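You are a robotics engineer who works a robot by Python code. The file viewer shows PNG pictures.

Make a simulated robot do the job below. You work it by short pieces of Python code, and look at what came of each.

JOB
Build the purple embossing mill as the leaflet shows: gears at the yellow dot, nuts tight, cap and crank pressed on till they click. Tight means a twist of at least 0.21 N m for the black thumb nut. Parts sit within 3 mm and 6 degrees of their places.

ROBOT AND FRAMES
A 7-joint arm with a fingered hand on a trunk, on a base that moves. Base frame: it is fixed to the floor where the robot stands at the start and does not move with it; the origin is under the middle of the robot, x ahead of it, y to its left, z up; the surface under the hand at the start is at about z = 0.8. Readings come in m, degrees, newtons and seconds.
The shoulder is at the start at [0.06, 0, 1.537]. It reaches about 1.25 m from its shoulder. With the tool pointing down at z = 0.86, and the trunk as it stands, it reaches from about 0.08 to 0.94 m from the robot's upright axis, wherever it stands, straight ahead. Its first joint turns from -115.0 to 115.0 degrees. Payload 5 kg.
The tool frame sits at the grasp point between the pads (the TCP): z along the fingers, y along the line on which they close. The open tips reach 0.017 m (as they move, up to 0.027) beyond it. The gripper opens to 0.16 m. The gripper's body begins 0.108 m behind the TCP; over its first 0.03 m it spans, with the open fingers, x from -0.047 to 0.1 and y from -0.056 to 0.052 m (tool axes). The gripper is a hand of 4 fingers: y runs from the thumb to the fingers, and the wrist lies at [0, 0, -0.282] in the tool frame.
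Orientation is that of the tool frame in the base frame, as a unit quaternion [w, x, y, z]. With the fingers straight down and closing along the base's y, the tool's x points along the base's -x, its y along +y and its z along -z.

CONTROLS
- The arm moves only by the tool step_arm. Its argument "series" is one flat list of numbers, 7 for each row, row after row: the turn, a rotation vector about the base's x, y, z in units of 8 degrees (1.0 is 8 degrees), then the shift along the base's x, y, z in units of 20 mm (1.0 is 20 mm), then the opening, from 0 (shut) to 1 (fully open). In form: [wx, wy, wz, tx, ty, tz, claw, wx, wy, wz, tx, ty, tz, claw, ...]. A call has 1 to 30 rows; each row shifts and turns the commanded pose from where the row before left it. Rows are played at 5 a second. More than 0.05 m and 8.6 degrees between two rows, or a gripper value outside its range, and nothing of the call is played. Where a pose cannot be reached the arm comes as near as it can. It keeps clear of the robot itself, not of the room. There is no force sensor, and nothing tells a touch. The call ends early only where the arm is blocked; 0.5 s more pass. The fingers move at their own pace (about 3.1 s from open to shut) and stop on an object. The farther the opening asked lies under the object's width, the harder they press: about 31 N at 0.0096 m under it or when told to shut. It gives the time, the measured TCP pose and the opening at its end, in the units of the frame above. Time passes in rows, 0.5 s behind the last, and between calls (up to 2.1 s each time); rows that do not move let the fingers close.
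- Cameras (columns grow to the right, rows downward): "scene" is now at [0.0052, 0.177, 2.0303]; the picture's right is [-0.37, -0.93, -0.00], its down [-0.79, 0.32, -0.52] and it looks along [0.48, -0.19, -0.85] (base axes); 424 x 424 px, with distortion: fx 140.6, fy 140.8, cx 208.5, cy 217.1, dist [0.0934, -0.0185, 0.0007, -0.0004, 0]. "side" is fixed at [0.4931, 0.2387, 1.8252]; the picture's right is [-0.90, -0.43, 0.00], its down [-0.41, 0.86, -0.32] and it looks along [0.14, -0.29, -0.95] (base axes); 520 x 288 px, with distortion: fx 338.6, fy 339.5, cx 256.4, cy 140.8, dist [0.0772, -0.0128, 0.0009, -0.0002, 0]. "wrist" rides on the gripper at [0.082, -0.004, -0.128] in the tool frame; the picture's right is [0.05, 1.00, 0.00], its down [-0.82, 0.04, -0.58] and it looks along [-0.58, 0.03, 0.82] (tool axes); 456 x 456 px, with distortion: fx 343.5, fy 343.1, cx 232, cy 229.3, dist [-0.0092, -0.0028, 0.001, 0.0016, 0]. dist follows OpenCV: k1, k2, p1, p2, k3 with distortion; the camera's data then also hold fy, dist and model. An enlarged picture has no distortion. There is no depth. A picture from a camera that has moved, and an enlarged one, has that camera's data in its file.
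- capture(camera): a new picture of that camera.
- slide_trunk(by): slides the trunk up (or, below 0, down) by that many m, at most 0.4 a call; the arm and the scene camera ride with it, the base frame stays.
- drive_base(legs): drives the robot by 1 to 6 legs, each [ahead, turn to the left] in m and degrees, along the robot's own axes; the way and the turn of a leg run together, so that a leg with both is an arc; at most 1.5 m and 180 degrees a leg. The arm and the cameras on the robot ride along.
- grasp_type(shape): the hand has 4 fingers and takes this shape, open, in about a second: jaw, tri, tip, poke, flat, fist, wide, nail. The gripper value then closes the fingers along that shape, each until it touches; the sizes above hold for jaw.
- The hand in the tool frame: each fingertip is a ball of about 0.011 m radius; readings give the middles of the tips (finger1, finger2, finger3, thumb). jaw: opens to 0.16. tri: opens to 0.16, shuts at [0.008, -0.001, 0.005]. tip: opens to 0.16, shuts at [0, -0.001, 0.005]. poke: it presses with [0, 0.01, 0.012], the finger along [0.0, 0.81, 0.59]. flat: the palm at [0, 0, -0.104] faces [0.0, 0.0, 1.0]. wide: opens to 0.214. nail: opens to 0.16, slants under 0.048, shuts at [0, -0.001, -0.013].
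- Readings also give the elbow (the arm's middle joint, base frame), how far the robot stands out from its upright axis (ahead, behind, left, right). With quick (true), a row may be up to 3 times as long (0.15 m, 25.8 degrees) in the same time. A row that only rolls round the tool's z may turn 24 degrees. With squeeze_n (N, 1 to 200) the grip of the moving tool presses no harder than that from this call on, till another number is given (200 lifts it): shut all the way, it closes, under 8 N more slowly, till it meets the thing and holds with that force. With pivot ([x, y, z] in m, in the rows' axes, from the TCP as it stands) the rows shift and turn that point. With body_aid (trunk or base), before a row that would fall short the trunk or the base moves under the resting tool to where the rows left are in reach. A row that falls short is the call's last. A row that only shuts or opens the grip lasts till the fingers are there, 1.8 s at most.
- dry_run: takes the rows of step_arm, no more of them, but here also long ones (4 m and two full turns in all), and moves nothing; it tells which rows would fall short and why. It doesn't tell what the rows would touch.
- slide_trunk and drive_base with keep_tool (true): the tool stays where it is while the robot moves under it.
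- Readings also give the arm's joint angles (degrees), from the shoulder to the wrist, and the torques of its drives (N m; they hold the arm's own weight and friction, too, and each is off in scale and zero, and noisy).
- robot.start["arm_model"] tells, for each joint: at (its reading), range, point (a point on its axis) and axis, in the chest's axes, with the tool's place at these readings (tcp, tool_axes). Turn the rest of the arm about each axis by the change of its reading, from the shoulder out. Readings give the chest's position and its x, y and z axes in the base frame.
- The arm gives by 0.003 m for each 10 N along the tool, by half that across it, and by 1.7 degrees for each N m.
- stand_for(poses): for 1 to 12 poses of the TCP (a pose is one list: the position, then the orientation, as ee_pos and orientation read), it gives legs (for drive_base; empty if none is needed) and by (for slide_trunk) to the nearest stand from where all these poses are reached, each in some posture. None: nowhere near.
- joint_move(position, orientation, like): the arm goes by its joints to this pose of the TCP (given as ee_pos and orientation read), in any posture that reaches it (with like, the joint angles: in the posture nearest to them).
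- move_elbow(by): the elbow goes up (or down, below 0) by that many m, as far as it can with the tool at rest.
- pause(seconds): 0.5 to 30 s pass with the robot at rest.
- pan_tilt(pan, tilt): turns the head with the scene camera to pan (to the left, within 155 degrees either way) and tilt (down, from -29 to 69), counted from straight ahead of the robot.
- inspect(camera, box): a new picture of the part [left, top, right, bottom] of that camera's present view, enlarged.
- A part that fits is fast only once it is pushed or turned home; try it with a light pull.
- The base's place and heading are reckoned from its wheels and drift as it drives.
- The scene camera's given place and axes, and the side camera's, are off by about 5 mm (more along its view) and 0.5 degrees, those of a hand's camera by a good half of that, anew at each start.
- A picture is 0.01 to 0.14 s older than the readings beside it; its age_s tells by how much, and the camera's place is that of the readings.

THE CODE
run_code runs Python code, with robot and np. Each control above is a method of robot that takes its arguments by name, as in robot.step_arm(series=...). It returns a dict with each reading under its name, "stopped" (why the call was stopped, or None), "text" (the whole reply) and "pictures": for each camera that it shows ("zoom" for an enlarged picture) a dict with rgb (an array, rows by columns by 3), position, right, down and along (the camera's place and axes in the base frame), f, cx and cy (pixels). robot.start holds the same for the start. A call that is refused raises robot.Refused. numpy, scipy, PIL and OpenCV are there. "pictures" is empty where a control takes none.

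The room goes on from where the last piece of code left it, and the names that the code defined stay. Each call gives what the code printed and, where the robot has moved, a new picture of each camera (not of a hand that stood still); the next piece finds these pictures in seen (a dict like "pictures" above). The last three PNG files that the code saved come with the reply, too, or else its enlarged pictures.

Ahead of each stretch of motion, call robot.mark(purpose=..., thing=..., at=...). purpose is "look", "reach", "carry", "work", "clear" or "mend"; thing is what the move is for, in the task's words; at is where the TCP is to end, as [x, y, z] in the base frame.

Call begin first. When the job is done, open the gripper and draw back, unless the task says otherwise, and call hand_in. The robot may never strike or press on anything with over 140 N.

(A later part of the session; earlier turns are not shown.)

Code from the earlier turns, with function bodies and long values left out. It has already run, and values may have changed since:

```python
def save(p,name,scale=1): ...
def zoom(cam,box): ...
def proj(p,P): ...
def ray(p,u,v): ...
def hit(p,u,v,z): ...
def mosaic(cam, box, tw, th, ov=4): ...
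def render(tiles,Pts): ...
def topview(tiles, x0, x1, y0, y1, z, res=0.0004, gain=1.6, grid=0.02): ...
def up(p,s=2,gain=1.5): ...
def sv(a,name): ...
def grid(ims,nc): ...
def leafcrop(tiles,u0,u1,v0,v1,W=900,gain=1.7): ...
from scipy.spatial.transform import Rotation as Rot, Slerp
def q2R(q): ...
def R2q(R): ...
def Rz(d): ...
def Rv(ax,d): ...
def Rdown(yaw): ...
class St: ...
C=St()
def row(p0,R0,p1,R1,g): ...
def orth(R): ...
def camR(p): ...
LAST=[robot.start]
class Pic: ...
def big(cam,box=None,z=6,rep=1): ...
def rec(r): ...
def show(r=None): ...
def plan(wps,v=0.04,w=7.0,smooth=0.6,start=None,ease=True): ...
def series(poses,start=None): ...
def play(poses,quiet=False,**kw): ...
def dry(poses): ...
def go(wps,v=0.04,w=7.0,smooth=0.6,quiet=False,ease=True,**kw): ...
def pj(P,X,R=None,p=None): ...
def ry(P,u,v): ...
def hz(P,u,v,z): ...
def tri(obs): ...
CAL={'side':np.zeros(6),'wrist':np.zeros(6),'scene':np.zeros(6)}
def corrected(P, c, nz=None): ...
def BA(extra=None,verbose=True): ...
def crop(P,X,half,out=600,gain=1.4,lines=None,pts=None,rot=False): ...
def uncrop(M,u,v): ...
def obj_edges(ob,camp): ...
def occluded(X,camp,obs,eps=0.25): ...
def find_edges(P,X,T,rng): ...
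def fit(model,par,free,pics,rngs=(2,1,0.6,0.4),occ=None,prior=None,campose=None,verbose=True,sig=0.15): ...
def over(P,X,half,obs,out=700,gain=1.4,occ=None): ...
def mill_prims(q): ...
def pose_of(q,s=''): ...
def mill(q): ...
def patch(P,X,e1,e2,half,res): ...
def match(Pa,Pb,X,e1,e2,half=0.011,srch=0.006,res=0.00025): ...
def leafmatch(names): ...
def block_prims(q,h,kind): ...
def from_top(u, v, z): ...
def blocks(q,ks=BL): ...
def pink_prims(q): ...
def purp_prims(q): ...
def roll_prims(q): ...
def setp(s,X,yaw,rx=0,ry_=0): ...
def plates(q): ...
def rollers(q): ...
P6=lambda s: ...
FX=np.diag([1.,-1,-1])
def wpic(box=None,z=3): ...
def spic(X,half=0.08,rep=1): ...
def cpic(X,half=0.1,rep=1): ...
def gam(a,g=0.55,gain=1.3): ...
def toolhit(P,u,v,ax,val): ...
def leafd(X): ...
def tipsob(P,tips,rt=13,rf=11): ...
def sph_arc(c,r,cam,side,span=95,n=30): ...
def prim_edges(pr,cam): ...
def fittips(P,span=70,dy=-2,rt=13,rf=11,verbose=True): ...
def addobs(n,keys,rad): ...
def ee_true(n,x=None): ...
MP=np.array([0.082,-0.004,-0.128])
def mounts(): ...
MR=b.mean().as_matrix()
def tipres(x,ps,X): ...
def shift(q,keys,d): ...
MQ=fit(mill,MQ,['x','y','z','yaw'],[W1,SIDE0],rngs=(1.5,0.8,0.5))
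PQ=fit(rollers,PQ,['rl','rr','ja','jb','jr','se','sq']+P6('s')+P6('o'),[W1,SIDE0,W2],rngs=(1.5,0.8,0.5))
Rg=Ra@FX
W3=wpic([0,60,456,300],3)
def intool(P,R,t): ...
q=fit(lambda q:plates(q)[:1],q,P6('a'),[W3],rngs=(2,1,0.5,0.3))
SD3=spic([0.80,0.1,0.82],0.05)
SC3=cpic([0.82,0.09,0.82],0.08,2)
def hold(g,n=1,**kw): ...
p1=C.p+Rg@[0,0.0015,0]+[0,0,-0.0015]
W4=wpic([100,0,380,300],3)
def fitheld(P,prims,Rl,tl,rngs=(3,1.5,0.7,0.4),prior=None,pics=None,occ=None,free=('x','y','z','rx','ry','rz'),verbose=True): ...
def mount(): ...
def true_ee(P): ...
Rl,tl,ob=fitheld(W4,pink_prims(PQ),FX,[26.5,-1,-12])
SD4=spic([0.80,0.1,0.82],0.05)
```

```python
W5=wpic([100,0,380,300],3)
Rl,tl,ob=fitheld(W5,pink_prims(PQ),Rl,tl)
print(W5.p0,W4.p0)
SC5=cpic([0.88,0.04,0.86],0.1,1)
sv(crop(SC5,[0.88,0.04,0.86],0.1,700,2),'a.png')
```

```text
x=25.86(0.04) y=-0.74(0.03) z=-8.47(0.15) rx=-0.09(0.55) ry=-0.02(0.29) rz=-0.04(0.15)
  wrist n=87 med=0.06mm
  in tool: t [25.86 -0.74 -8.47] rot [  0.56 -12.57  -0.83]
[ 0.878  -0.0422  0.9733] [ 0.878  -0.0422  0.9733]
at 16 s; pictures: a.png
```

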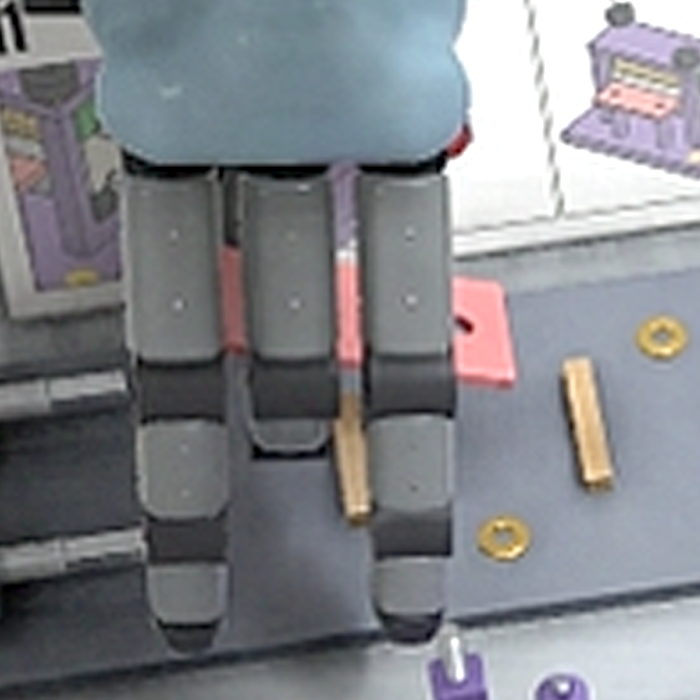

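```python
def MF():
    return pose_of(MQ)
def mw(u,v,z):
    R,t=MF();return t+R@np.array([u,v,z])/1000
def inmill(R,t):
    Rm,tm=MF();return Rm.T@(t-tm)*1000,Rot.from_matrix(Rm.T@R).as_rotvec(degrees=True)
def tool_for(Rp,tp_,Rl,tl):
    R=Rp@Rl.T;return tp_-R@tl/1000,R
Rm,tm=MF()
pT,RT=tool_for(Rm@Rv([0,1,0],3),mw(0,38,47),Rl,tl);print(pT)
ps=plan([([0.875,0.052,0.95],None,0),(np.r_[pT[:2]+[0.02,0.005],0.965],RT,0),(pT+[0,0,0.075],RT,0,0.02)],v=0.03)
dry(ps);play(ps,squeeze_n=20)
W6=wpic([60,0,400,330],3)
Rl,tl,ob=fitheld(W6,pink_prims(PQ),Rl,tl)
sv(over(W6,ob[0][1]+[0,0,-0.02],0.075,ob+mill(MQ),900),'a.png')
```

```text
[0.7417831  0.01790764 0.84654203]
12 rows: every row is in reach
t 19.3 stop None pos [0.7397, 0.0189, 0.9213] err mm [-2.1  1.  -0.2] rot err [ 0.    0.14 -0.27] grip 0.0325
 tips [[0.03, 0.0947, 0.0035], [-0.0009, 0.026, -0.0121], [-0.0292, 0.0949, 0.0037], [0.0003, -0.0291, -0.0144]] 
 q [12.4, 54.2, 24.6, 97.0, -44.0, 43.9, -130.6] tau [0.69, -41.46, 5.87, -9.47, -0.22, 0.3, 0.17] chest z 1.2881
x=25.55(0.04) y=-0.56(0.03) z=-7.60(0.14) rx=0.52(0.55) ry=-2.37(0.31) rz=0.00(0.15)
  wrist n=87 med=0.05mm
  in tool: t [25.55 -0.56 -7.6 ] rot [  1.09 -14.93  -0.87]
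at 19 s; pictures: scene, wrist, side, a.png
```

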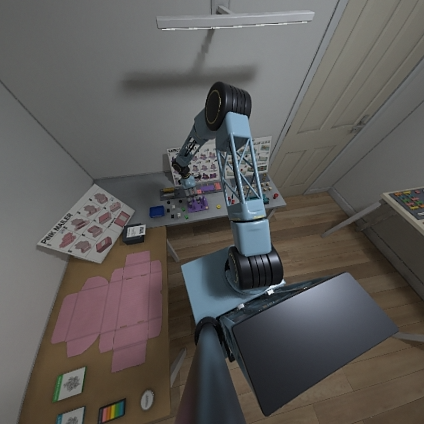

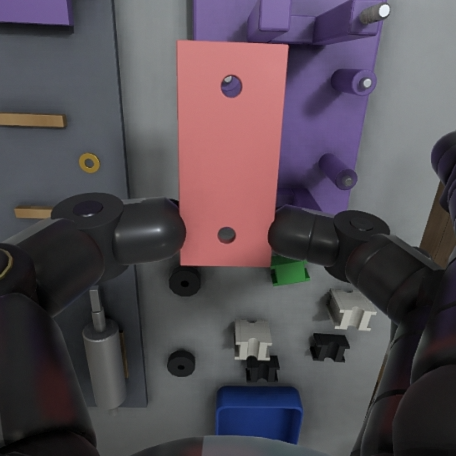

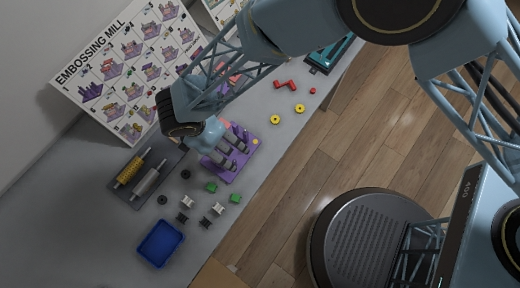

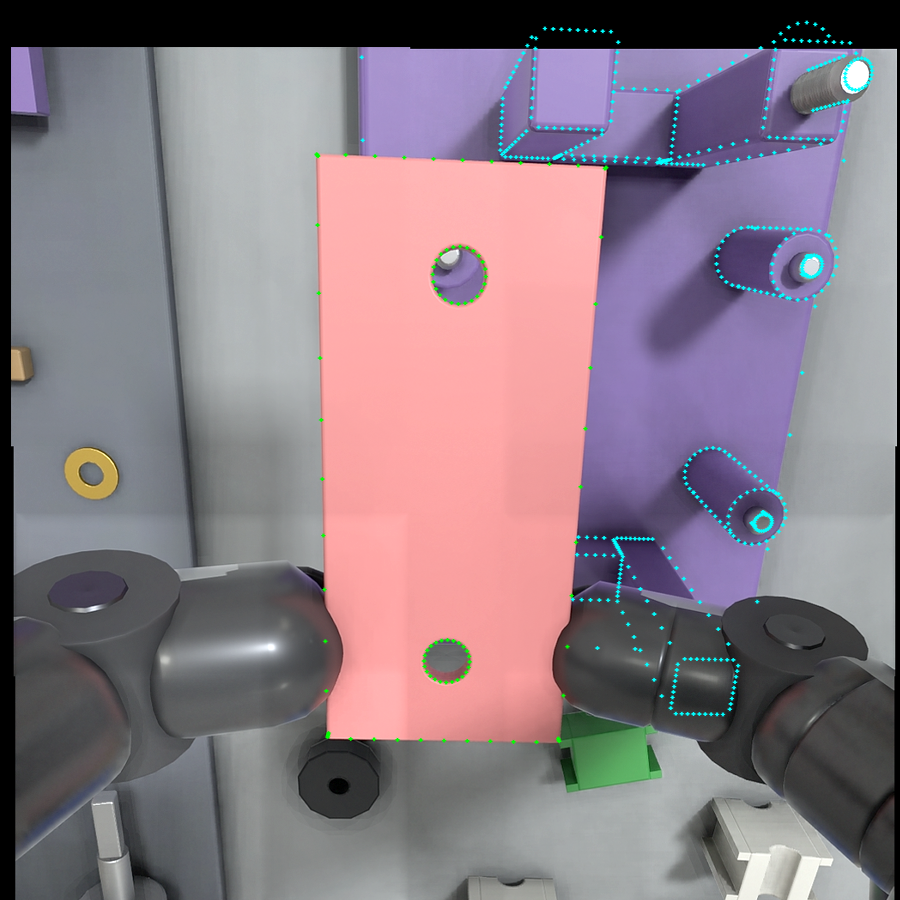

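```python
def fingers(P,extra=0):
    eR,ee=true_ee(P);t=np.array(P.rd['fingertips'])*1000;pr=[]
    for i,s,r in((0,1,11.5),(1,1,11.5),(2,1,11.5),(3,-1,13.5)):
        a=t[i];b=np.array([a[0],s*40,-110])
        if P.rd['shape']=='nail' and i in(1,3) and a[2]<-6: d=a+[0,s*21,-13];e=d+[0,s*15,-33]
        else: d=a+[0,s*6,-24];e=d+[0,s*10,-33]
        for p0,p1,r0,r1 in((a,d,r,r+4),(d,e,r+4,r+5),(e,b,r+5,r+5)):
            for f in np.linspace(0,1,5):pr.append(('ssph',p0+f*(p1-p0),r0+f*(r1-r0)+extra))
    return [(eR,ee,pr)]
PLACED=[]
def locate(P,held=(),rngs=(1.5,0.8,0.4),sig=(.8,.8,.8,.2,.2,.2),verbose=True):
    fit(lambda q:mill(MQ)+PLACED,{},[],[P],rngs=rngs,occ=fingers(P,1)+list(held),campose={P:np.array(sig)},verbose=verbose)
def heldob(P,prims,Rl,tl):
    eR,ee=true_ee(P);return [(eR@Rl,ee+eR@tl/1000,prims)]
def measure(prims,Rl,tl,box=(60,0,400,330),z=3,**kw):
    P=wpic(list(box),z)
    Rl,tl,ob=fitheld(P,prims,Rl,tl,occ=fingers(P),**kw)
    locate(P,ob);ob=heldob(P,prims,Rl,tl)
    t,r=inmill(*ob[0][:2]);print('PART in mill',np.round(t,2),'rot',np.round(r,2))
    return P,Rl,tl,ob
def corr(ob,Rp,tp_):
    """commanded pose that brings the held part from where it is seen to (Rp,tp_)"""
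    D=Rp@ob[0][0].T
    return tp_+D@(C.p-ob[0][1]),D@C.R
locate(W6,ob);ob=heldob(W6,pink_prims(PQ),Rl,tl);print(inmill(*ob[0][:2]))
p,R=corr(ob,Rm@Rv([0,1,0],3),mw(0,38.1,47+4.5+5))
go([(p+[0,0,0.015],R,0),(p,R,0,0.008)],v=0.02)
W7,Rl,tl,ob=measure(pink_prims(PQ),Rl,tl)
sv(over(W7,ob[0][1],0.06,ob+mill(MQ),900,occ=fingers(W7)),'a.png')
```

```text
wrist n=406 med=0.09mm
  cam wrist [ 0.12 -0.07  0.87 -0.25  0.2   0.03] +- [0.05 0.05 0.07 0.02 0.03 0.02]
(array([ -0.30688826,  37.9800177 , 120.72860556]), array([ 0.14660883,  5.22111454, -0.16522306]))
t 21.0 stop None pos [0.7419, 0.0187, 0.8543] err mm [ 0.2  1.6 -2.1] rot err [0.03 0.27 0.02] grip 0.0325
 tips [[0.03, 0.0947, 0.0035], [-0.0009, 0.026, -0.0121], [-0.0292, 0.0949, 0.0037], [0.0003, -0.0291, -0.0144]] 
 q [8.8, 60.1, 20.8, 94.3, -47.4, 41.5, -127.3] tau [0.19, -42.52, 4.56, -8.44, -0.17, 0.46, 0.2] chest z 1.2881
x=25.54(0.04) y=-0.57(0.03) z=-7.40(0.13) rx=-0.30(0.53) ry=-0.50(0.31) rz=-0.11(0.16)
  wrist n=87 med=0.04mm
  in tool: t [25.54 -0.57 -7.4 ] rot [  0.78 -15.43  -0.94]

  wrist n=208 med=0.09mm
  cam wrist [-0.13 -1.03  0.79 -0.4  -0.12  0.01] +- [0.03 0.04 0.09 0.04 0.04 0.03]
PART in mill [-0.3  38.51 55.39] rot [0.13 3.4  0.29]
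at 21 s; pictures: scene, wrist, side, a.png
```

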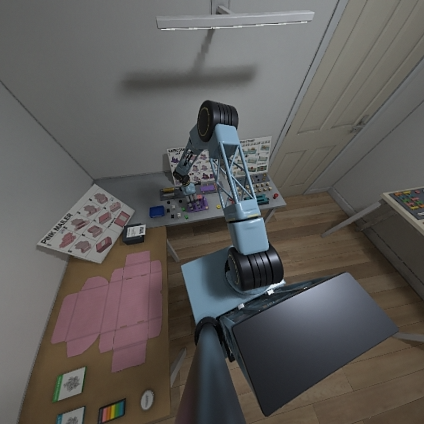

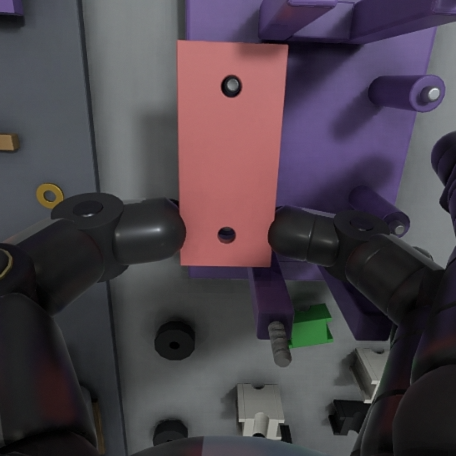

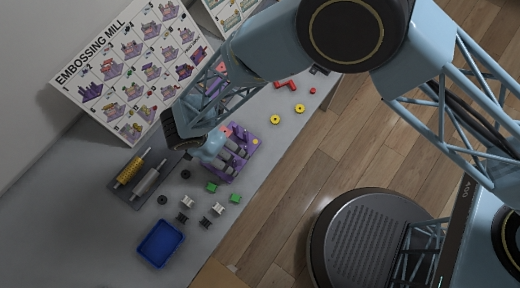

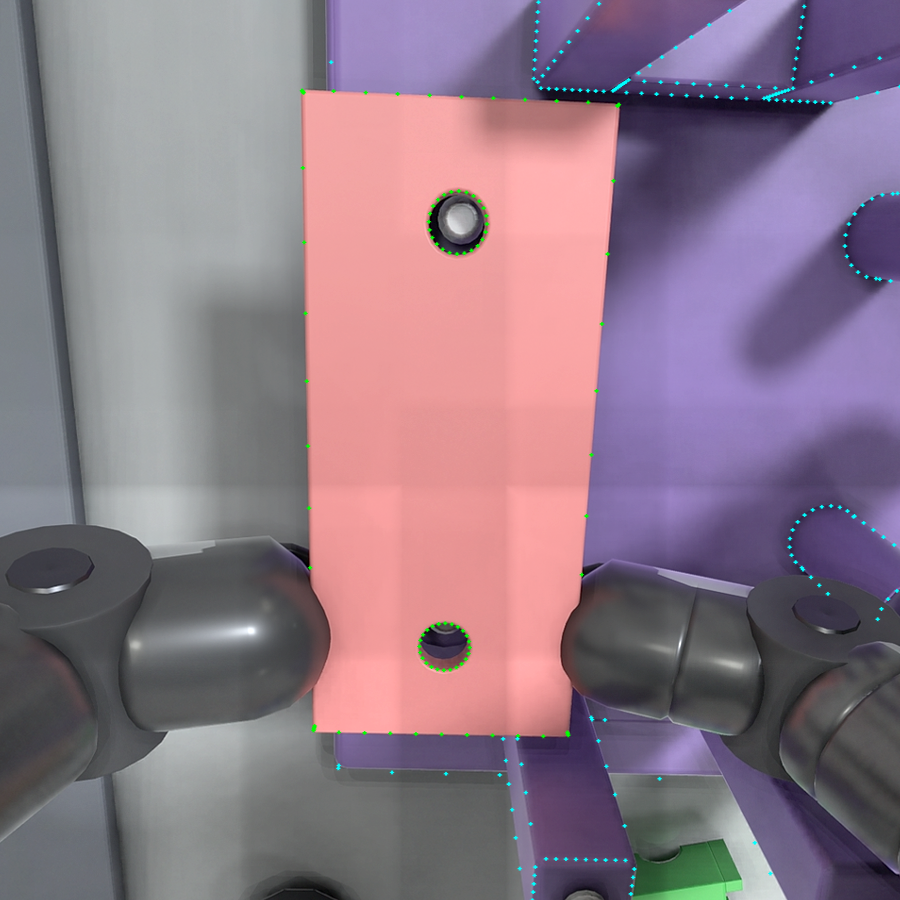

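```python
d=Rm@np.array([0.3,-0.4,0])/1000
go([(C.p+d+[0,0,-0.002],None,0),(C.p+d+[0,0,-0.0102],None,0)],v=0.003,smooth=0)
W8,Rl,tl,ob=measure(pink_prims(PQ),Rl,tl)
sv(over(W8,ob[0][1],0.06,ob+mill(MQ),700,occ=fingers(W8)),'a.png')
```

```text
t 22.2 stop None pos [0.7401, 0.0181, 0.8442] err mm [-1.1  1.2 -2. ] rot err [0.03 0.27 0.02] grip 0.0325
 tips [[0.03, 0.0947, 0.0035], [-0.0009, 0.026, -0.0121], [-0.0292, 0.0949, 0.0037], [0.0003, -0.0291, -0.0144]] 
 q [8.6, 60.9, 20.3, 94.1, -47.7, 40.9, -126.9] tau [0.95, -42.11, 3.94, -8.23, -0.21, 0.84, 0.17] chest z 1.2881
x=25.73(0.04) y=-0.54(0.03) z=-9.23(0.15) rx=0.21(0.53) ry=3.68(0.29) rz=0.23(0.15)
  wrist n=87 med=0.05mm
  in tool: t [25.73 -0.54 -9.23] rot [  0.99 -11.74  -0.76]

  wrist n=160 med=0.09mm
  cam wrist [ 1.37 -0.24  0.08 -0.18 -0.27  0.04] +- [0.03 0.03 0.11 0.04 0.06 0.03]
PART in mill [ 0.63 37.45 47.92] rot [ 0.43 -0.05  0.14]
at 22 s; pictures: scene, wrist, side, a.png
```

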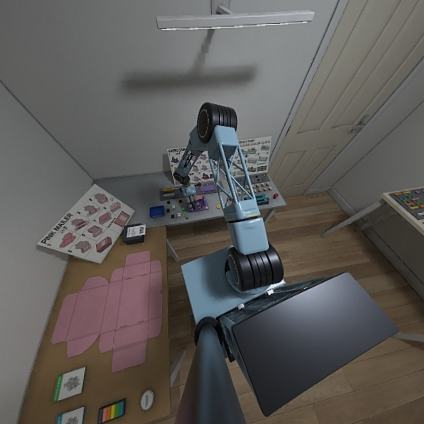

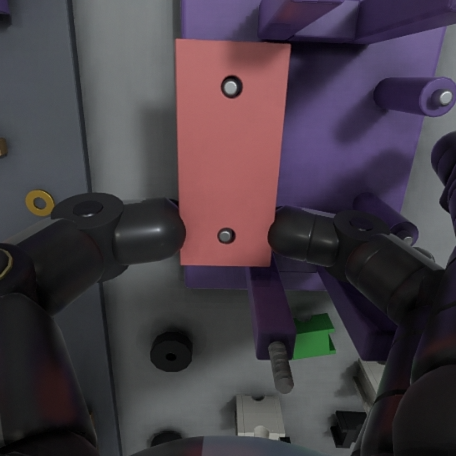

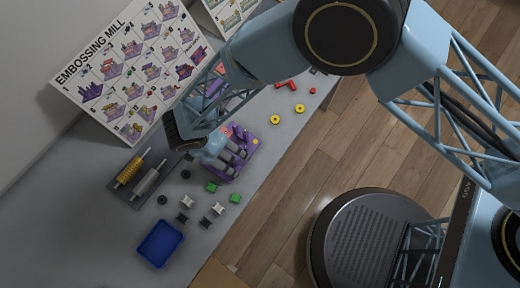

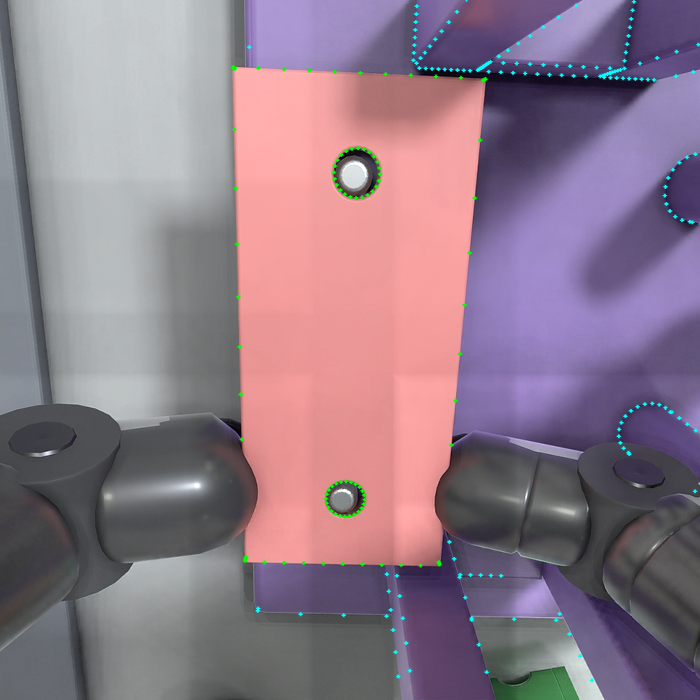

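```python
robot.mark(purpose='clear',thing='first pink plate',at=[float(x) for x in C.p+[0,0,0.09]])
p0=C.p.copy()
play([(C.p,C.R,0.29)])
Rb,tb=pose_of(PQ,'b');Rb=Rz(PQ['byaw'])
# plate frame: x along length (+v), y = +y side (-u). hand: thumb far, camera on the -y side, leaning that way
Rg=Rv(Rb[:,0],12)@Rdown(PQ['byaw']+90)
print(Rg)
ballmid=tb+Rb@np.array([0,-0.0035,0.007])     # mid of the two ball centres
pg=ballmid-Rg@np.array([0,0,0.005])
robot.mark(purpose='reach',thing='second pink plate',at=[float(x) for x in pg])
ps=plan([(p0+[0,0,0.03],None,0.29,0.02),(p0+[0,0,0.115],None,0.32),([0.79,-0.17,0.955],Rg,0.56),(pg+[0,0,0.06],Rg,0.58),(pg+[0,0,0.025],Rg,0.58,0.02)])
dry(ps);play(ps)
PLACED[:]=[(Rm,mw(0,38,47.2),pink_prims(PQ))]
W9=wpic([0,0,456,380],3)
sv(gam(W9.rgb[:900]),'a.png')
```

```text
t 23.9 stop None pos [0.74, 0.0173, 0.8451] err mm [-1.2  0.4 -1.1] rot err [0.03 0.27 0.02] grip 0.0481
 tips [[0.0289, 0.1211, -0.0117], [-0.0002, 0.0337, -0.0114], [-0.0305, 0.1252, -0.0151], [-0.0004, -0.0358, -0.0144]] 
 q [8.6, 60.9, 20.3, 94.2, -47.8, 40.8, -126.9] tau [0.99, -43.87, 4.89, -8.15, -0.13, 0.44, 0.31] chest z 1.2881
[[-0.17898956 -0.98311509  0.03804541]
 [-0.96163167  0.18298829  0.20440112]
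 [-0.20791169 -0.         -0.9781476 ]]
16 rows: every row is in reach
t 27.6 stop None pos [0.8341, -0.2489, 0.8466] err mm [-1.9 -0.2 -1.7] rot err [0.24 0.1  0.11] grip 0.0922
 tips [[0.0307, 0.1251, -0.0151], [-0.0001, 0.0574, 0.0052], [-0.0305, 0.1252, -0.0151], [-0.001, -0.0584, 0.0043]] 
 q [44.6, 77.1, 44.0, 69.2, -41.3, 51.9, -170.3] tau [2.05, -47.93, 12.08, -8.45, 0.44, -0.06, 0.25] chest z 1.2882
at 28 s; pictures: scene, wrist, side, a.png
```

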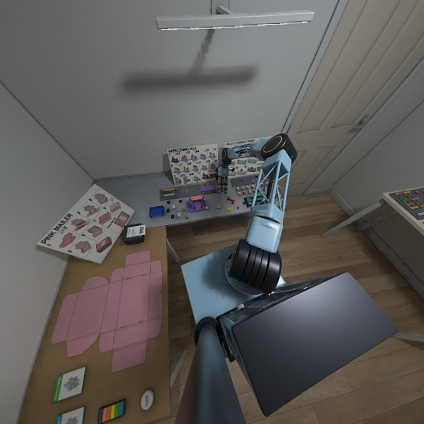

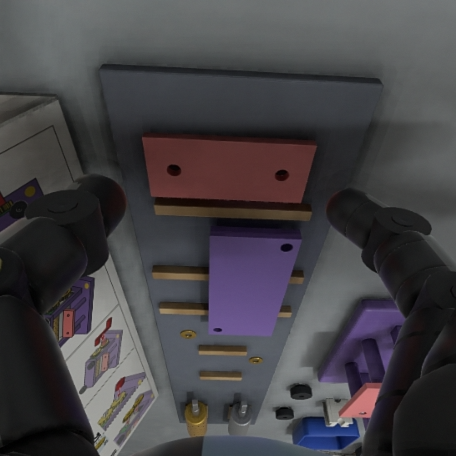

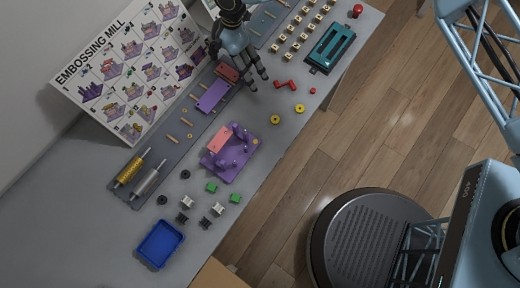

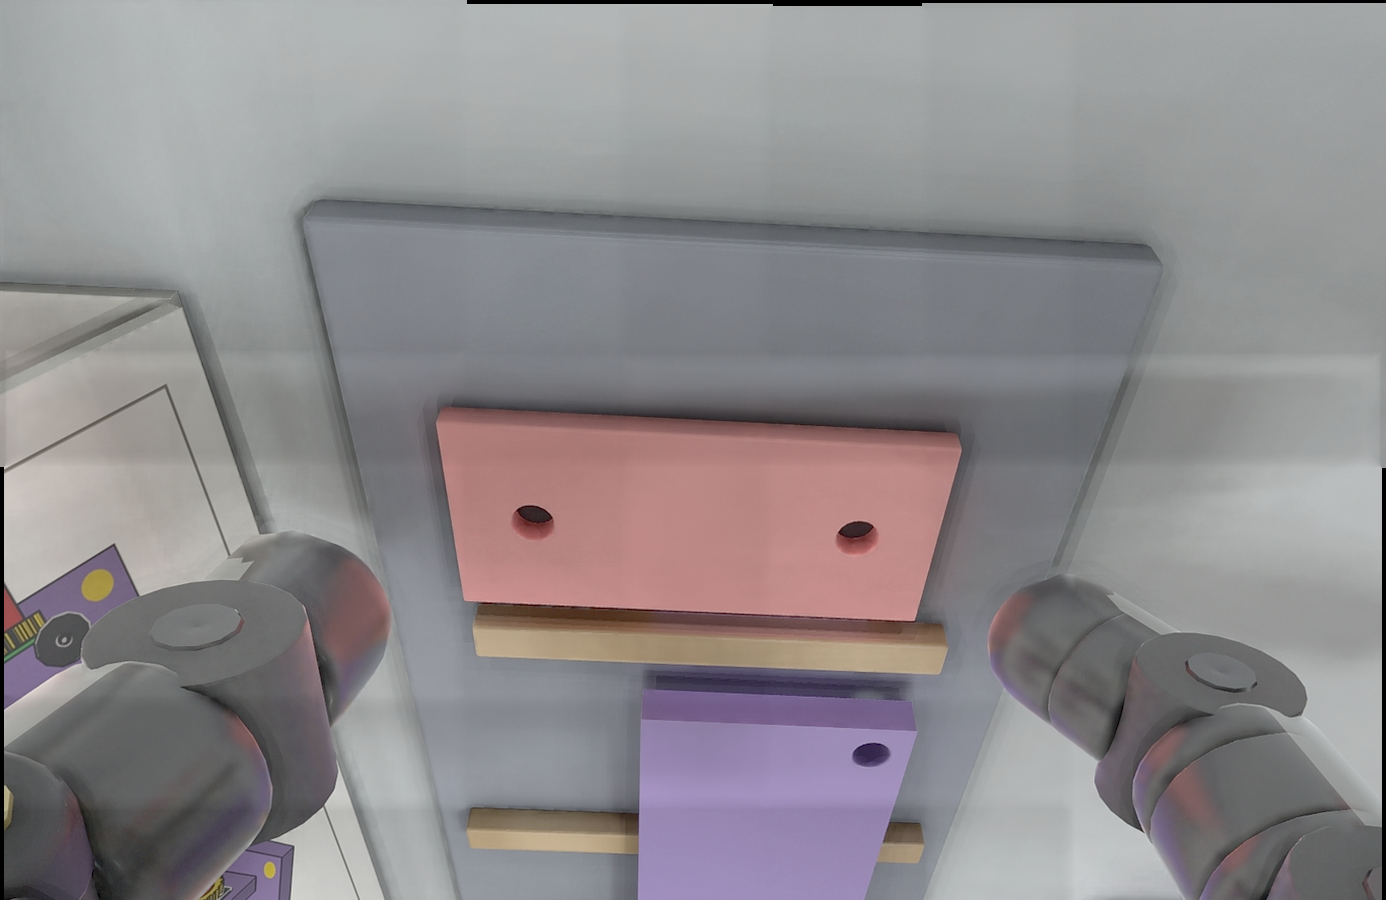

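```python
fittips(W9,dy=0,span=30)
def fitpart(P,prims,R,t,free=('x','y','z','yaw'),rngs=(2,1,0.5),pics=None,prior=None,verbose=True):
    q=dict(x=t[0]*1000,y=t[1]*1000,z=t[2]*1000,yaw=0,rx=0,ry=0)
    m=lambda q:[(Rz(q['yaw'])@R@Rot.from_rotvec([q['rx'],q['ry'],0],degrees=True).as_matrix(),np.array([q['x'],q['y'],q['z']])/1000,prims)]
    q=fit(m,q,list(free),pics or [P],rngs=rngs,occ=lambda p:fingers(P,1),prior=prior,verbose=verbose);return m(q)
ob=fitpart(W9,pink_prims(PQ),Rb,tb)
eR,ee=true_ee(W9);print(ee,LAST[0]['ee_pos'])
ballmid=ob[0][1]+ob[0][0]@np.array([0,-0.003,0.007-0.0015])
pg=ballmid-Rg@np.array([0,-0.0005+0.001,0.005])
print(pg,leafd(pg+Rg@[0,-0.066,-0.02]),leafd(pg+Rg@[0,-0.08,-0.055]),leafd(pg+Rg@[0,-0.056,0.004]))
pc=pg+(C.p-ee)
go([(pc+[0,0,0.012],Rg,0.555),(pc+[0,0,0.002],Rg,0.555,0.006)],v=0.012)
W10=wpic([0,100,456,300],3)
ob=fitpart(W10,pink_prims(PQ),*ob[0][:2]);eR,ee=true_ee(W10)
t=np.array(LAST[0]['fingertips'])
for i in(1,3):print(ob[0][0].T@(ee+eR@t[i]-ob[0][1])*1000)
sv(gam(W10.rgb),'a.png')
```

```text
fx=0.86(0.11) fy=54.90(0.04) tx=-0.50(0.10) ty=-59.18(0.03)
  wrist n=60 med=0.05mm
x=836.03(0.02) y=-243.09(0.06) z=810.84(0.08) yaw=-0.12(0.07)
  wrist n=115 med=0.06mm
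[ 0.83514028 -0.24843651  0.8456579 ] [0.8341, -0.2489, 0.8466]
[ 0.83577698 -0.24715124  0.82122633] 0.030420937162283324 0.03535737945306547 0.027382984397204494
t 29.1 stop None pos [0.8359, -0.2469, 0.8274] err mm [-0.7  0.6  1.5] rot err [ 0.11  0.45 -0.02] grip 0.0885
 tips [[0.0307, 0.1251, -0.0151], [0.0008, 0.0544, 0.0062], [-0.0297, 0.1189, -0.0095], [0.0005, -0.0578, 0.0047]] 
 q [43.8, 79.0, 43.4, 67.5, -41.5, 51.7, -170.6] tau [1.35, -43.71, 9.17, -6.54, 0.12, 0.32, 0.08] chest z 1.2882
x=837.11(0.03) y=-243.88(0.06) z=810.76(0.07) yaw=0.16(0.08)
  wrist n=114 med=0.07mm
[-53.07367744  -2.51899799   9.04281719]
[59.13407734 -2.96549576  9.67559359]
at 29 s; pictures: scene, wrist, side, a.png
```

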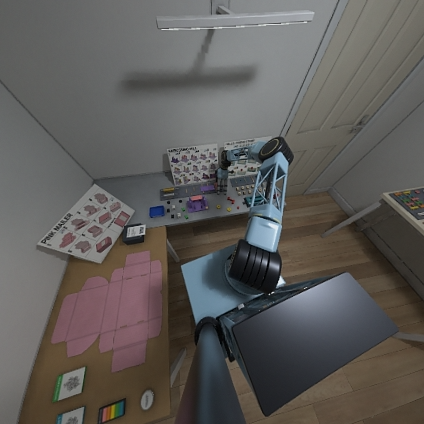

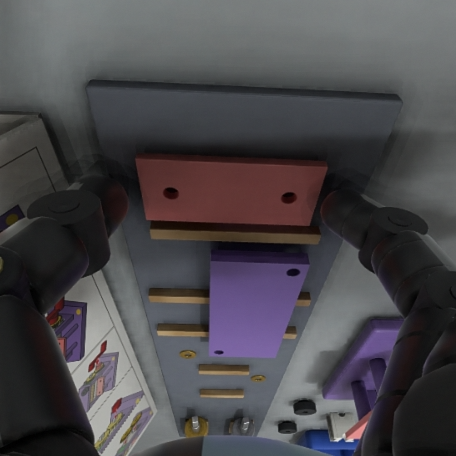

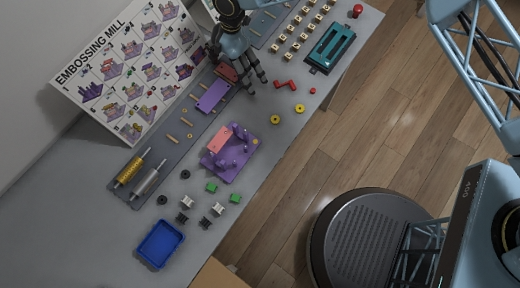

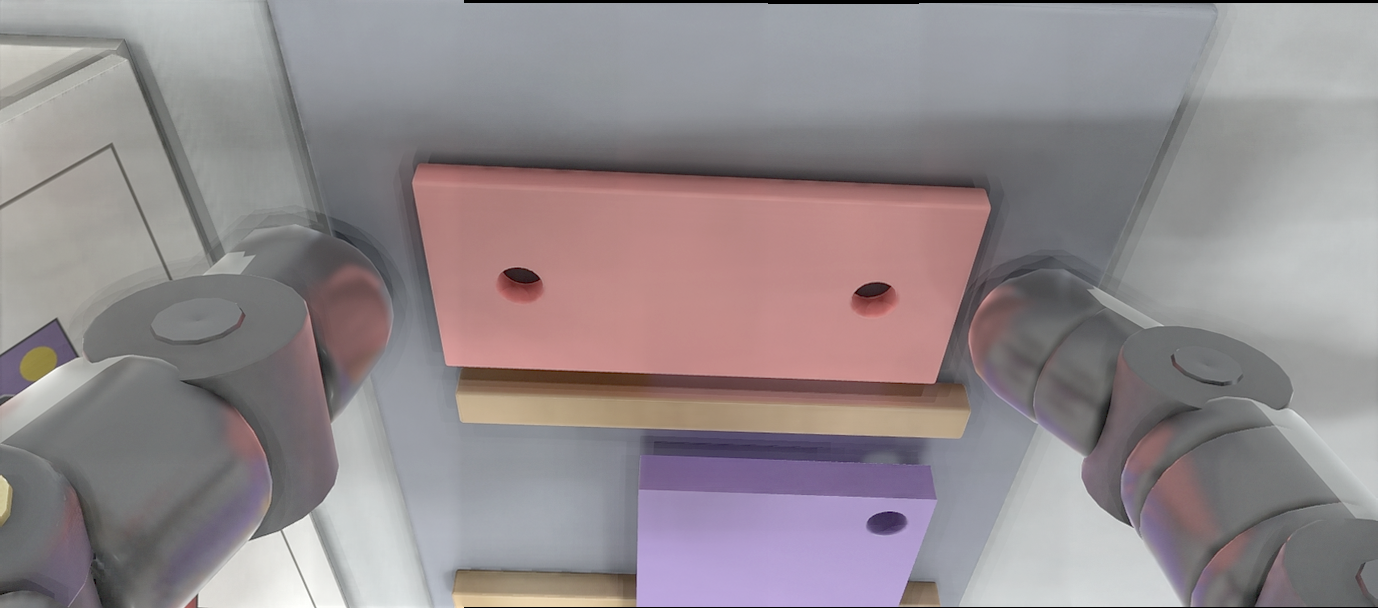

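```python
# mat corner and edges from the last wrist pictures
zm=0.8060
cN=hz(W9,1161,262,zm);cF=hz(W9,304,218,zm);eN=hz(W9,990,720,zm)
print(cN,cF,eN)
Rb,tb=ob[0][:2]
for n,X in(('cN',cN),('cF',cF),('eN',eN)):print(n,Rb.T@(X-tb)*1000)
robot.mark(purpose='work',thing='second pink plate (slide it to the corner of the mat)',at=[0.806,-0.266,0.827])
p1=C.p+Rb@[-0.002,0,0]+[0,0,0.0008]
play([(p1,C.R,0.52),(p1,C.R,0.47),(p1,C.R,0.45)],squeeze_n=8)
W11=wpic([0,100,456,300],3)
ob=fitpart(W11,pink_prims(PQ),*ob[0][:2]);eR,ee=true_ee(W11)
t=np.array(LAST[0]['fingertips'])
for i in(1,3):print(ob[0][0].T@(ee+eR@t[i]-ob[0][1])*1000)
sv(gam(W11.rgb),'a.png')
```

```text
[ 0.76355772 -0.27864743  0.806     ] [ 0.88331204 -0.30042645  0.806     ] [ 0.7810953  -0.18082131  0.806     ]
cN [-65.98257704 -47.5925822   -4.75924924]
cF [ 55.73534354 -47.1814239   -4.75924924]
eN [-66.56769405  51.79139881  -4.75924924]
t 30.5 stop None pos [0.8349, -0.2471, 0.8256] err mm [ 0.3 -0.  -1.1] rot err [ 0.11 -0.29 -0.01] grip 0.0697
 tips [[0.0294, 0.1029, 0.0001], [0.0005, 0.0391, 0.0026], [-0.0303, 0.1068, -0.0008], [-0.0003, -0.0455, 0.0029]] 
 q [44.2, 78.6, 43.4, 68.5, -41.7, 50.7, -170.4] tau [1.11, -44.75, 10.16, -7.41, 0.11, 0.19, 0.27] chest z 1.2882
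x=837.18(0.06) y=-243.34(0.18) z=809.93(0.20) yaw=0.06(0.13)
  wrist n=62 med=0.12mm
[-40.15997048  -5.03012644  14.22665395]
[44.44188015 -4.39220649 14.32629962]
at 30 s; pictures: scene, wrist, side, a.png
```

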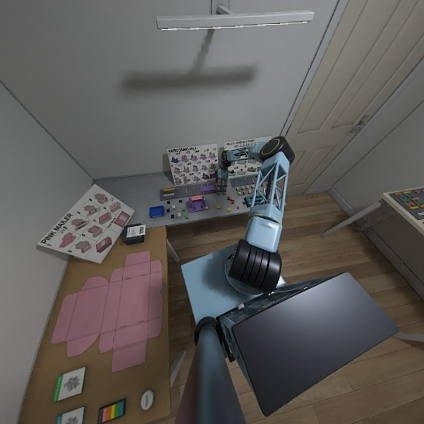

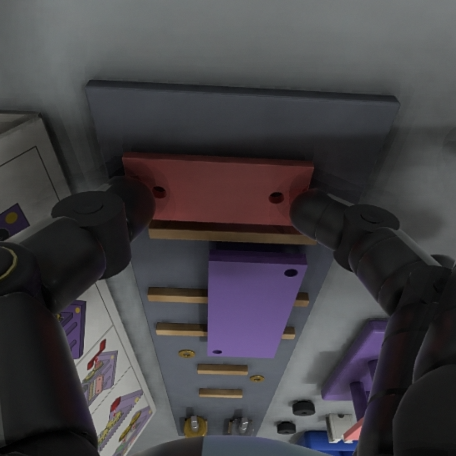

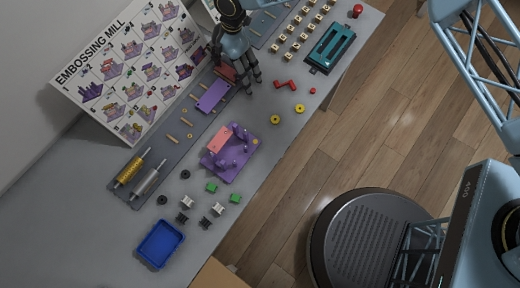

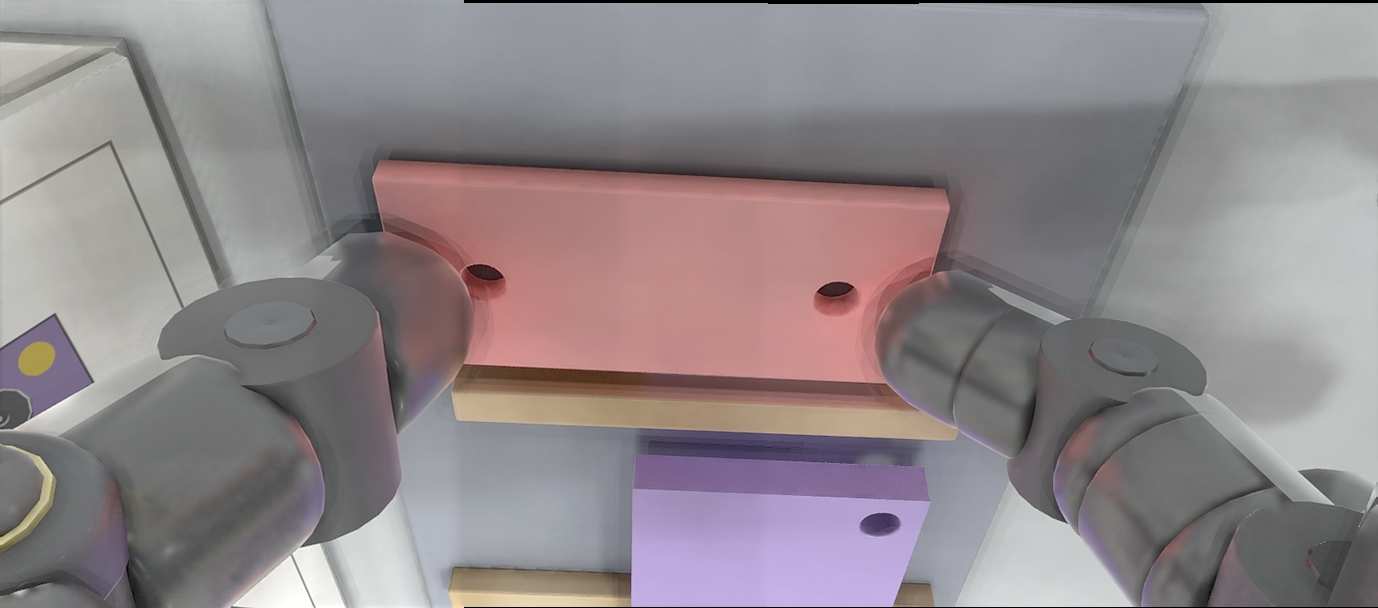

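```python
ob=fitpart(W11,pink_prims(PQ),Rb,tb+Rb@[0.004,0,0],free=('x','y','z','yaw','rx','ry'),rngs=(3,1.5,0.6));eR,ee=true_ee(W11)
t=np.array(LAST[0]['fingertips'])
for i in(1,3):print(ob[0][0].T@(ee+eR@t[i]-ob[0][1])*1000)
SD=spic(tb,0.06,2);SC=cpic(tb,0.07,3)
W12=wpic([100,160,350,250],6)
sv(grid([crop(SD,tb,0.06,700,2.2),crop(SC,tb,0.07,700,2.2)],2),'a.png')
sv(gam(W12.rgb,0.6,1.5),'b.png')
```

```text
x=840.51(0.05) y=-245.46(0.07) z=811.63(0.09) yaw=0.20(0.50) rx=-0.52(0.19) ry=0.09(0.58)
  wrist n=89 med=0.07mm
[-43.85307813  -3.56099429  12.4265505 ]
[40.7497692  -3.12291822 12.66385308]
at 30 s; pictures: a.png, b.png
```

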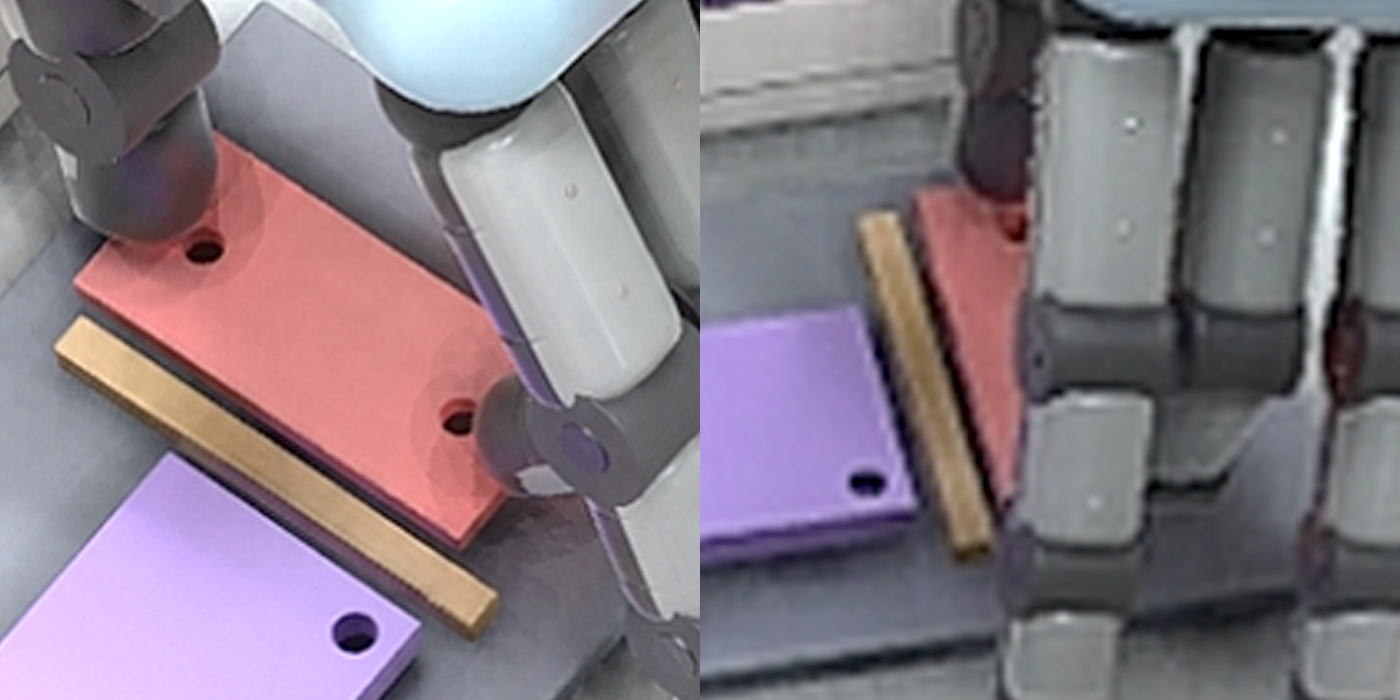

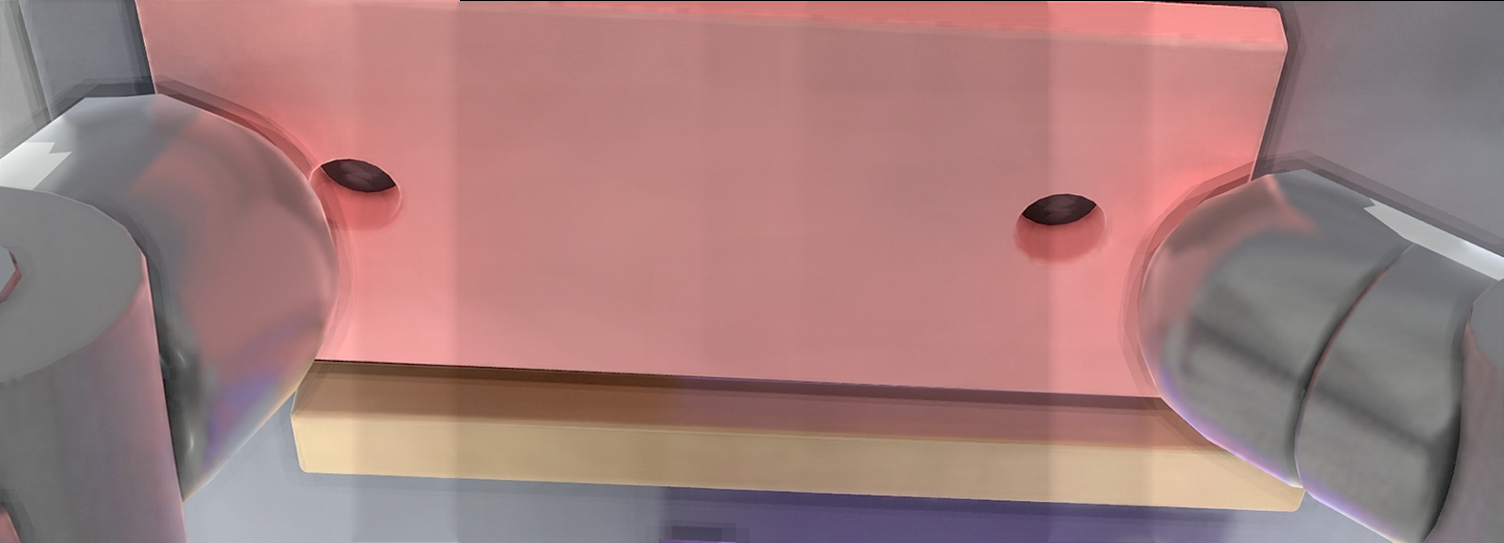

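```python
Rb0,tb0=Rb.copy(),tb.copy()
corner=tb0+Rb0@np.array([-0.066,-0.0474,0])
tnow=ob[0][1].copy();tnow[2]=tb0[2]
tgoal=corner+Rb0@np.array([0.035,0.017,0])
pS,RS=C.p.copy(),C.R.copy()
def drag(f,dz=-0.001):
    D=Rz(-30*f);t=tnow+f*(tgoal-tnow)
    return t+D@(pS-tnow)+[0,0,dz],D@RS
play([(*drag(0),0.45)]+[(*drag(f),0.45) for f in(0.05,0.14,0.25,0.35)])
W13=wpic([0,100,456,300],3)
ob=fitpart(W13,pink_prims(PQ),Rz(-30*.35)@Rb0,tnow+.35*(tgoal-tnow),rngs=(4,2,0.6));eR,ee=true_ee(W13)
t=np.array(LAST[0]['fingertips'])
for i in(1,3):print(ob[0][0].T@(ee+eR@t[i]-ob[0][1])*1000)
sv(over(W13,ob[0][1],0.07,ob,800,2)[200:600],'a.png')
```

```text
t 32.0 stop None pos [0.8226, -0.2546, 0.8276] err mm [ 2.  -0.7  1.9] rot err [ 0.07 -0.36  0.12] grip 0.0735
 tips [[0.0298, 0.1247, -0.0156], [0.0003, 0.0475, 0.0065], [-0.0293, 0.1232, -0.0142], [-0.0006, -0.0496, 0.0037]] 
 q [45.3, 76.0, 40.8, 73.3, -40.4, 45.2, -160.1] tau [1.68, -41.96, 8.13, -6.01, 0.04, 0.58, 0.3] chest z 1.2882
x=827.63(0.12) y=-252.65(0.17) z=811.18(0.21) yaw=1.42(0.14)
  wrist n=42 med=0.14mm
[-52.02455664  -0.2002147    9.01009355]
[45.03289853 -2.56539475 12.37406715]
at 32 s; pictures: scene, wrist, side, a.png
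```

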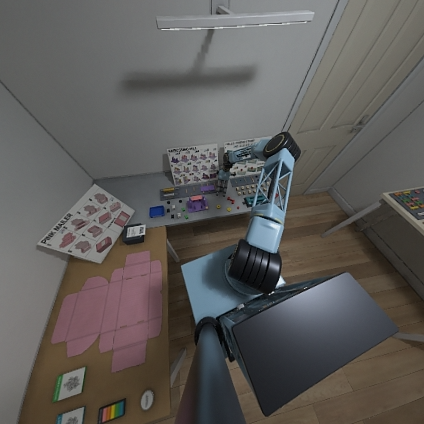

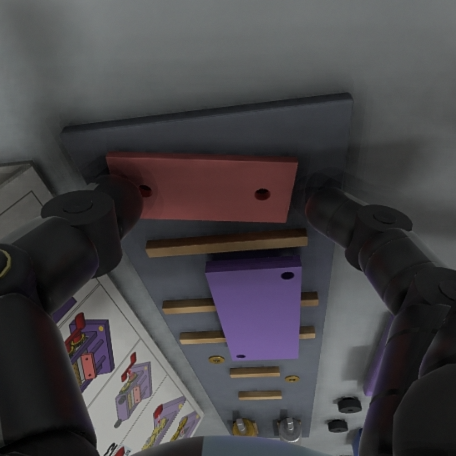

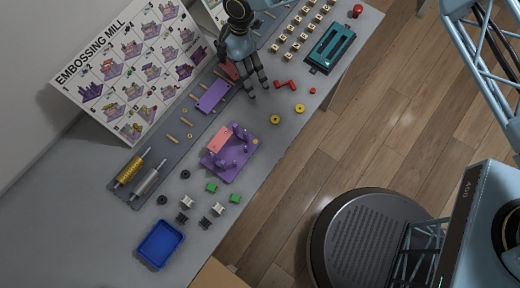

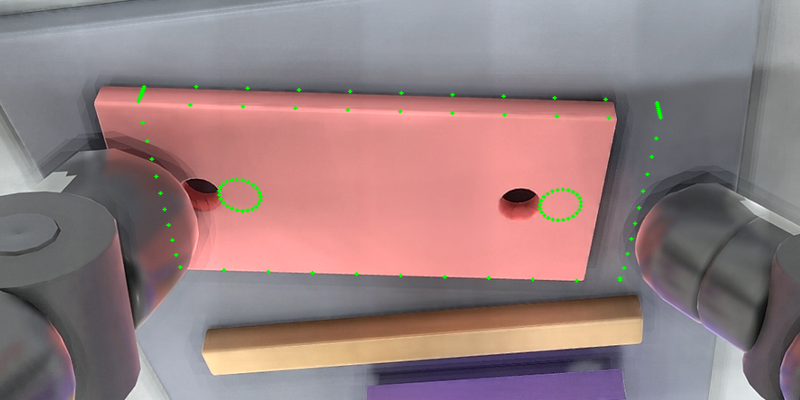

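```python
ob=fitpart(W13,pink_prims(PQ),ob[0][0],ob[0][1]+ob[0][0]@[0.007,0,0],rngs=(2,1,0.5));eR,ee=true_ee(W13)
for i in(1,3):print(ob[0][0].T@(ee+eR@t[i]-ob[0][1])*1000)
Rn,tn=ob[0][:2];print(Rb0.T@(tn-corner)*1000,Rot.from_matrix(Rn@Rb0.T).as_rotvec(degrees=True))
robot.mark(purpose='mend',thing='second pink plate',at=[0.806,-0.266,0.827])
yawn=np.degrees(np.arctan2(Rn[1,0],Rn[0,0]))
RS=Rv(Rn[:,0],12)@Rdown(yawn+90)
mid=(t[1]+t[3])/2+[0,0.001,0]
d=tn+Rn@[0,-0.003,0]-(ee+eR@mid);d[2]=0
pS=C.p+d+[0,0,0.0003]
print(d)
g=0.465
play([(C.p+[0,0,0.006],C.R,0.45),(C.p+[0,0,0.008]+d*.6,RS,g),(pS+[0,0,0.006],RS,g),(pS+[0,0,0.002],RS,g),(pS,RS,g)])
W14=wpic([0,100,456,300],3)
ob=fitpart(W14,pink_prims(PQ),Rn,tn,rngs=(3,1.5,0.6));eR,ee=true_ee(W14)
t=np.array(LAST[0]['fingertips'])
for i in(1,3):print(ob[0][0].T@(ee+eR@t[i]-ob[0][1])*1000)
sv(over(W14,ob[0][1],0.07,ob,800,2)[200:600],'a.png')
```

```text
x=834.37(0.03) y=-254.75(0.07) z=811.02(0.08) yaw=0.12(0.09)
  wrist n=92 med=0.07mm
[-59.08819504  -0.35799141   9.1751722 ]
[37.96423505 -2.92109411 12.5391458 ]
[65.29150394 36.20902446  0.25588098] [ 0.         0.        -8.9585076]
[ 0.01043812 -0.00516201  0.        ]
t 33.4 stop None pos [0.831, -0.2596, 0.8284] err mm [-0.1 -0.5  2.4] rot err [ 0.11 -0.   -0.18] grip 0.0724
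 tips [[0.0298, 0.1247, -0.0156], [-0.0001, 0.0478, 0.0066], [-0.0293, 0.1232, -0.0142], [-0.0006, -0.0496, 0.0037]] 
 q [44.7, 77.4, 41.5, 70.1, -40.2, 47.7, -162.7] tau [1.43, -44.38, 8.44, -7.49, 0.02, -0.1, 0.19] chest z 1.2884
x=831.49(0.03) y=-254.66(0.07) z=810.21(0.08) yaw=0.06(0.08)
  wrist n=102 med=0.07mm
[-45.56454212  -2.3616705    8.97010303]
[51.83608092 -2.76456054 11.86428884]
at 33 s; pictures: scene, wrist, side, a.png
```

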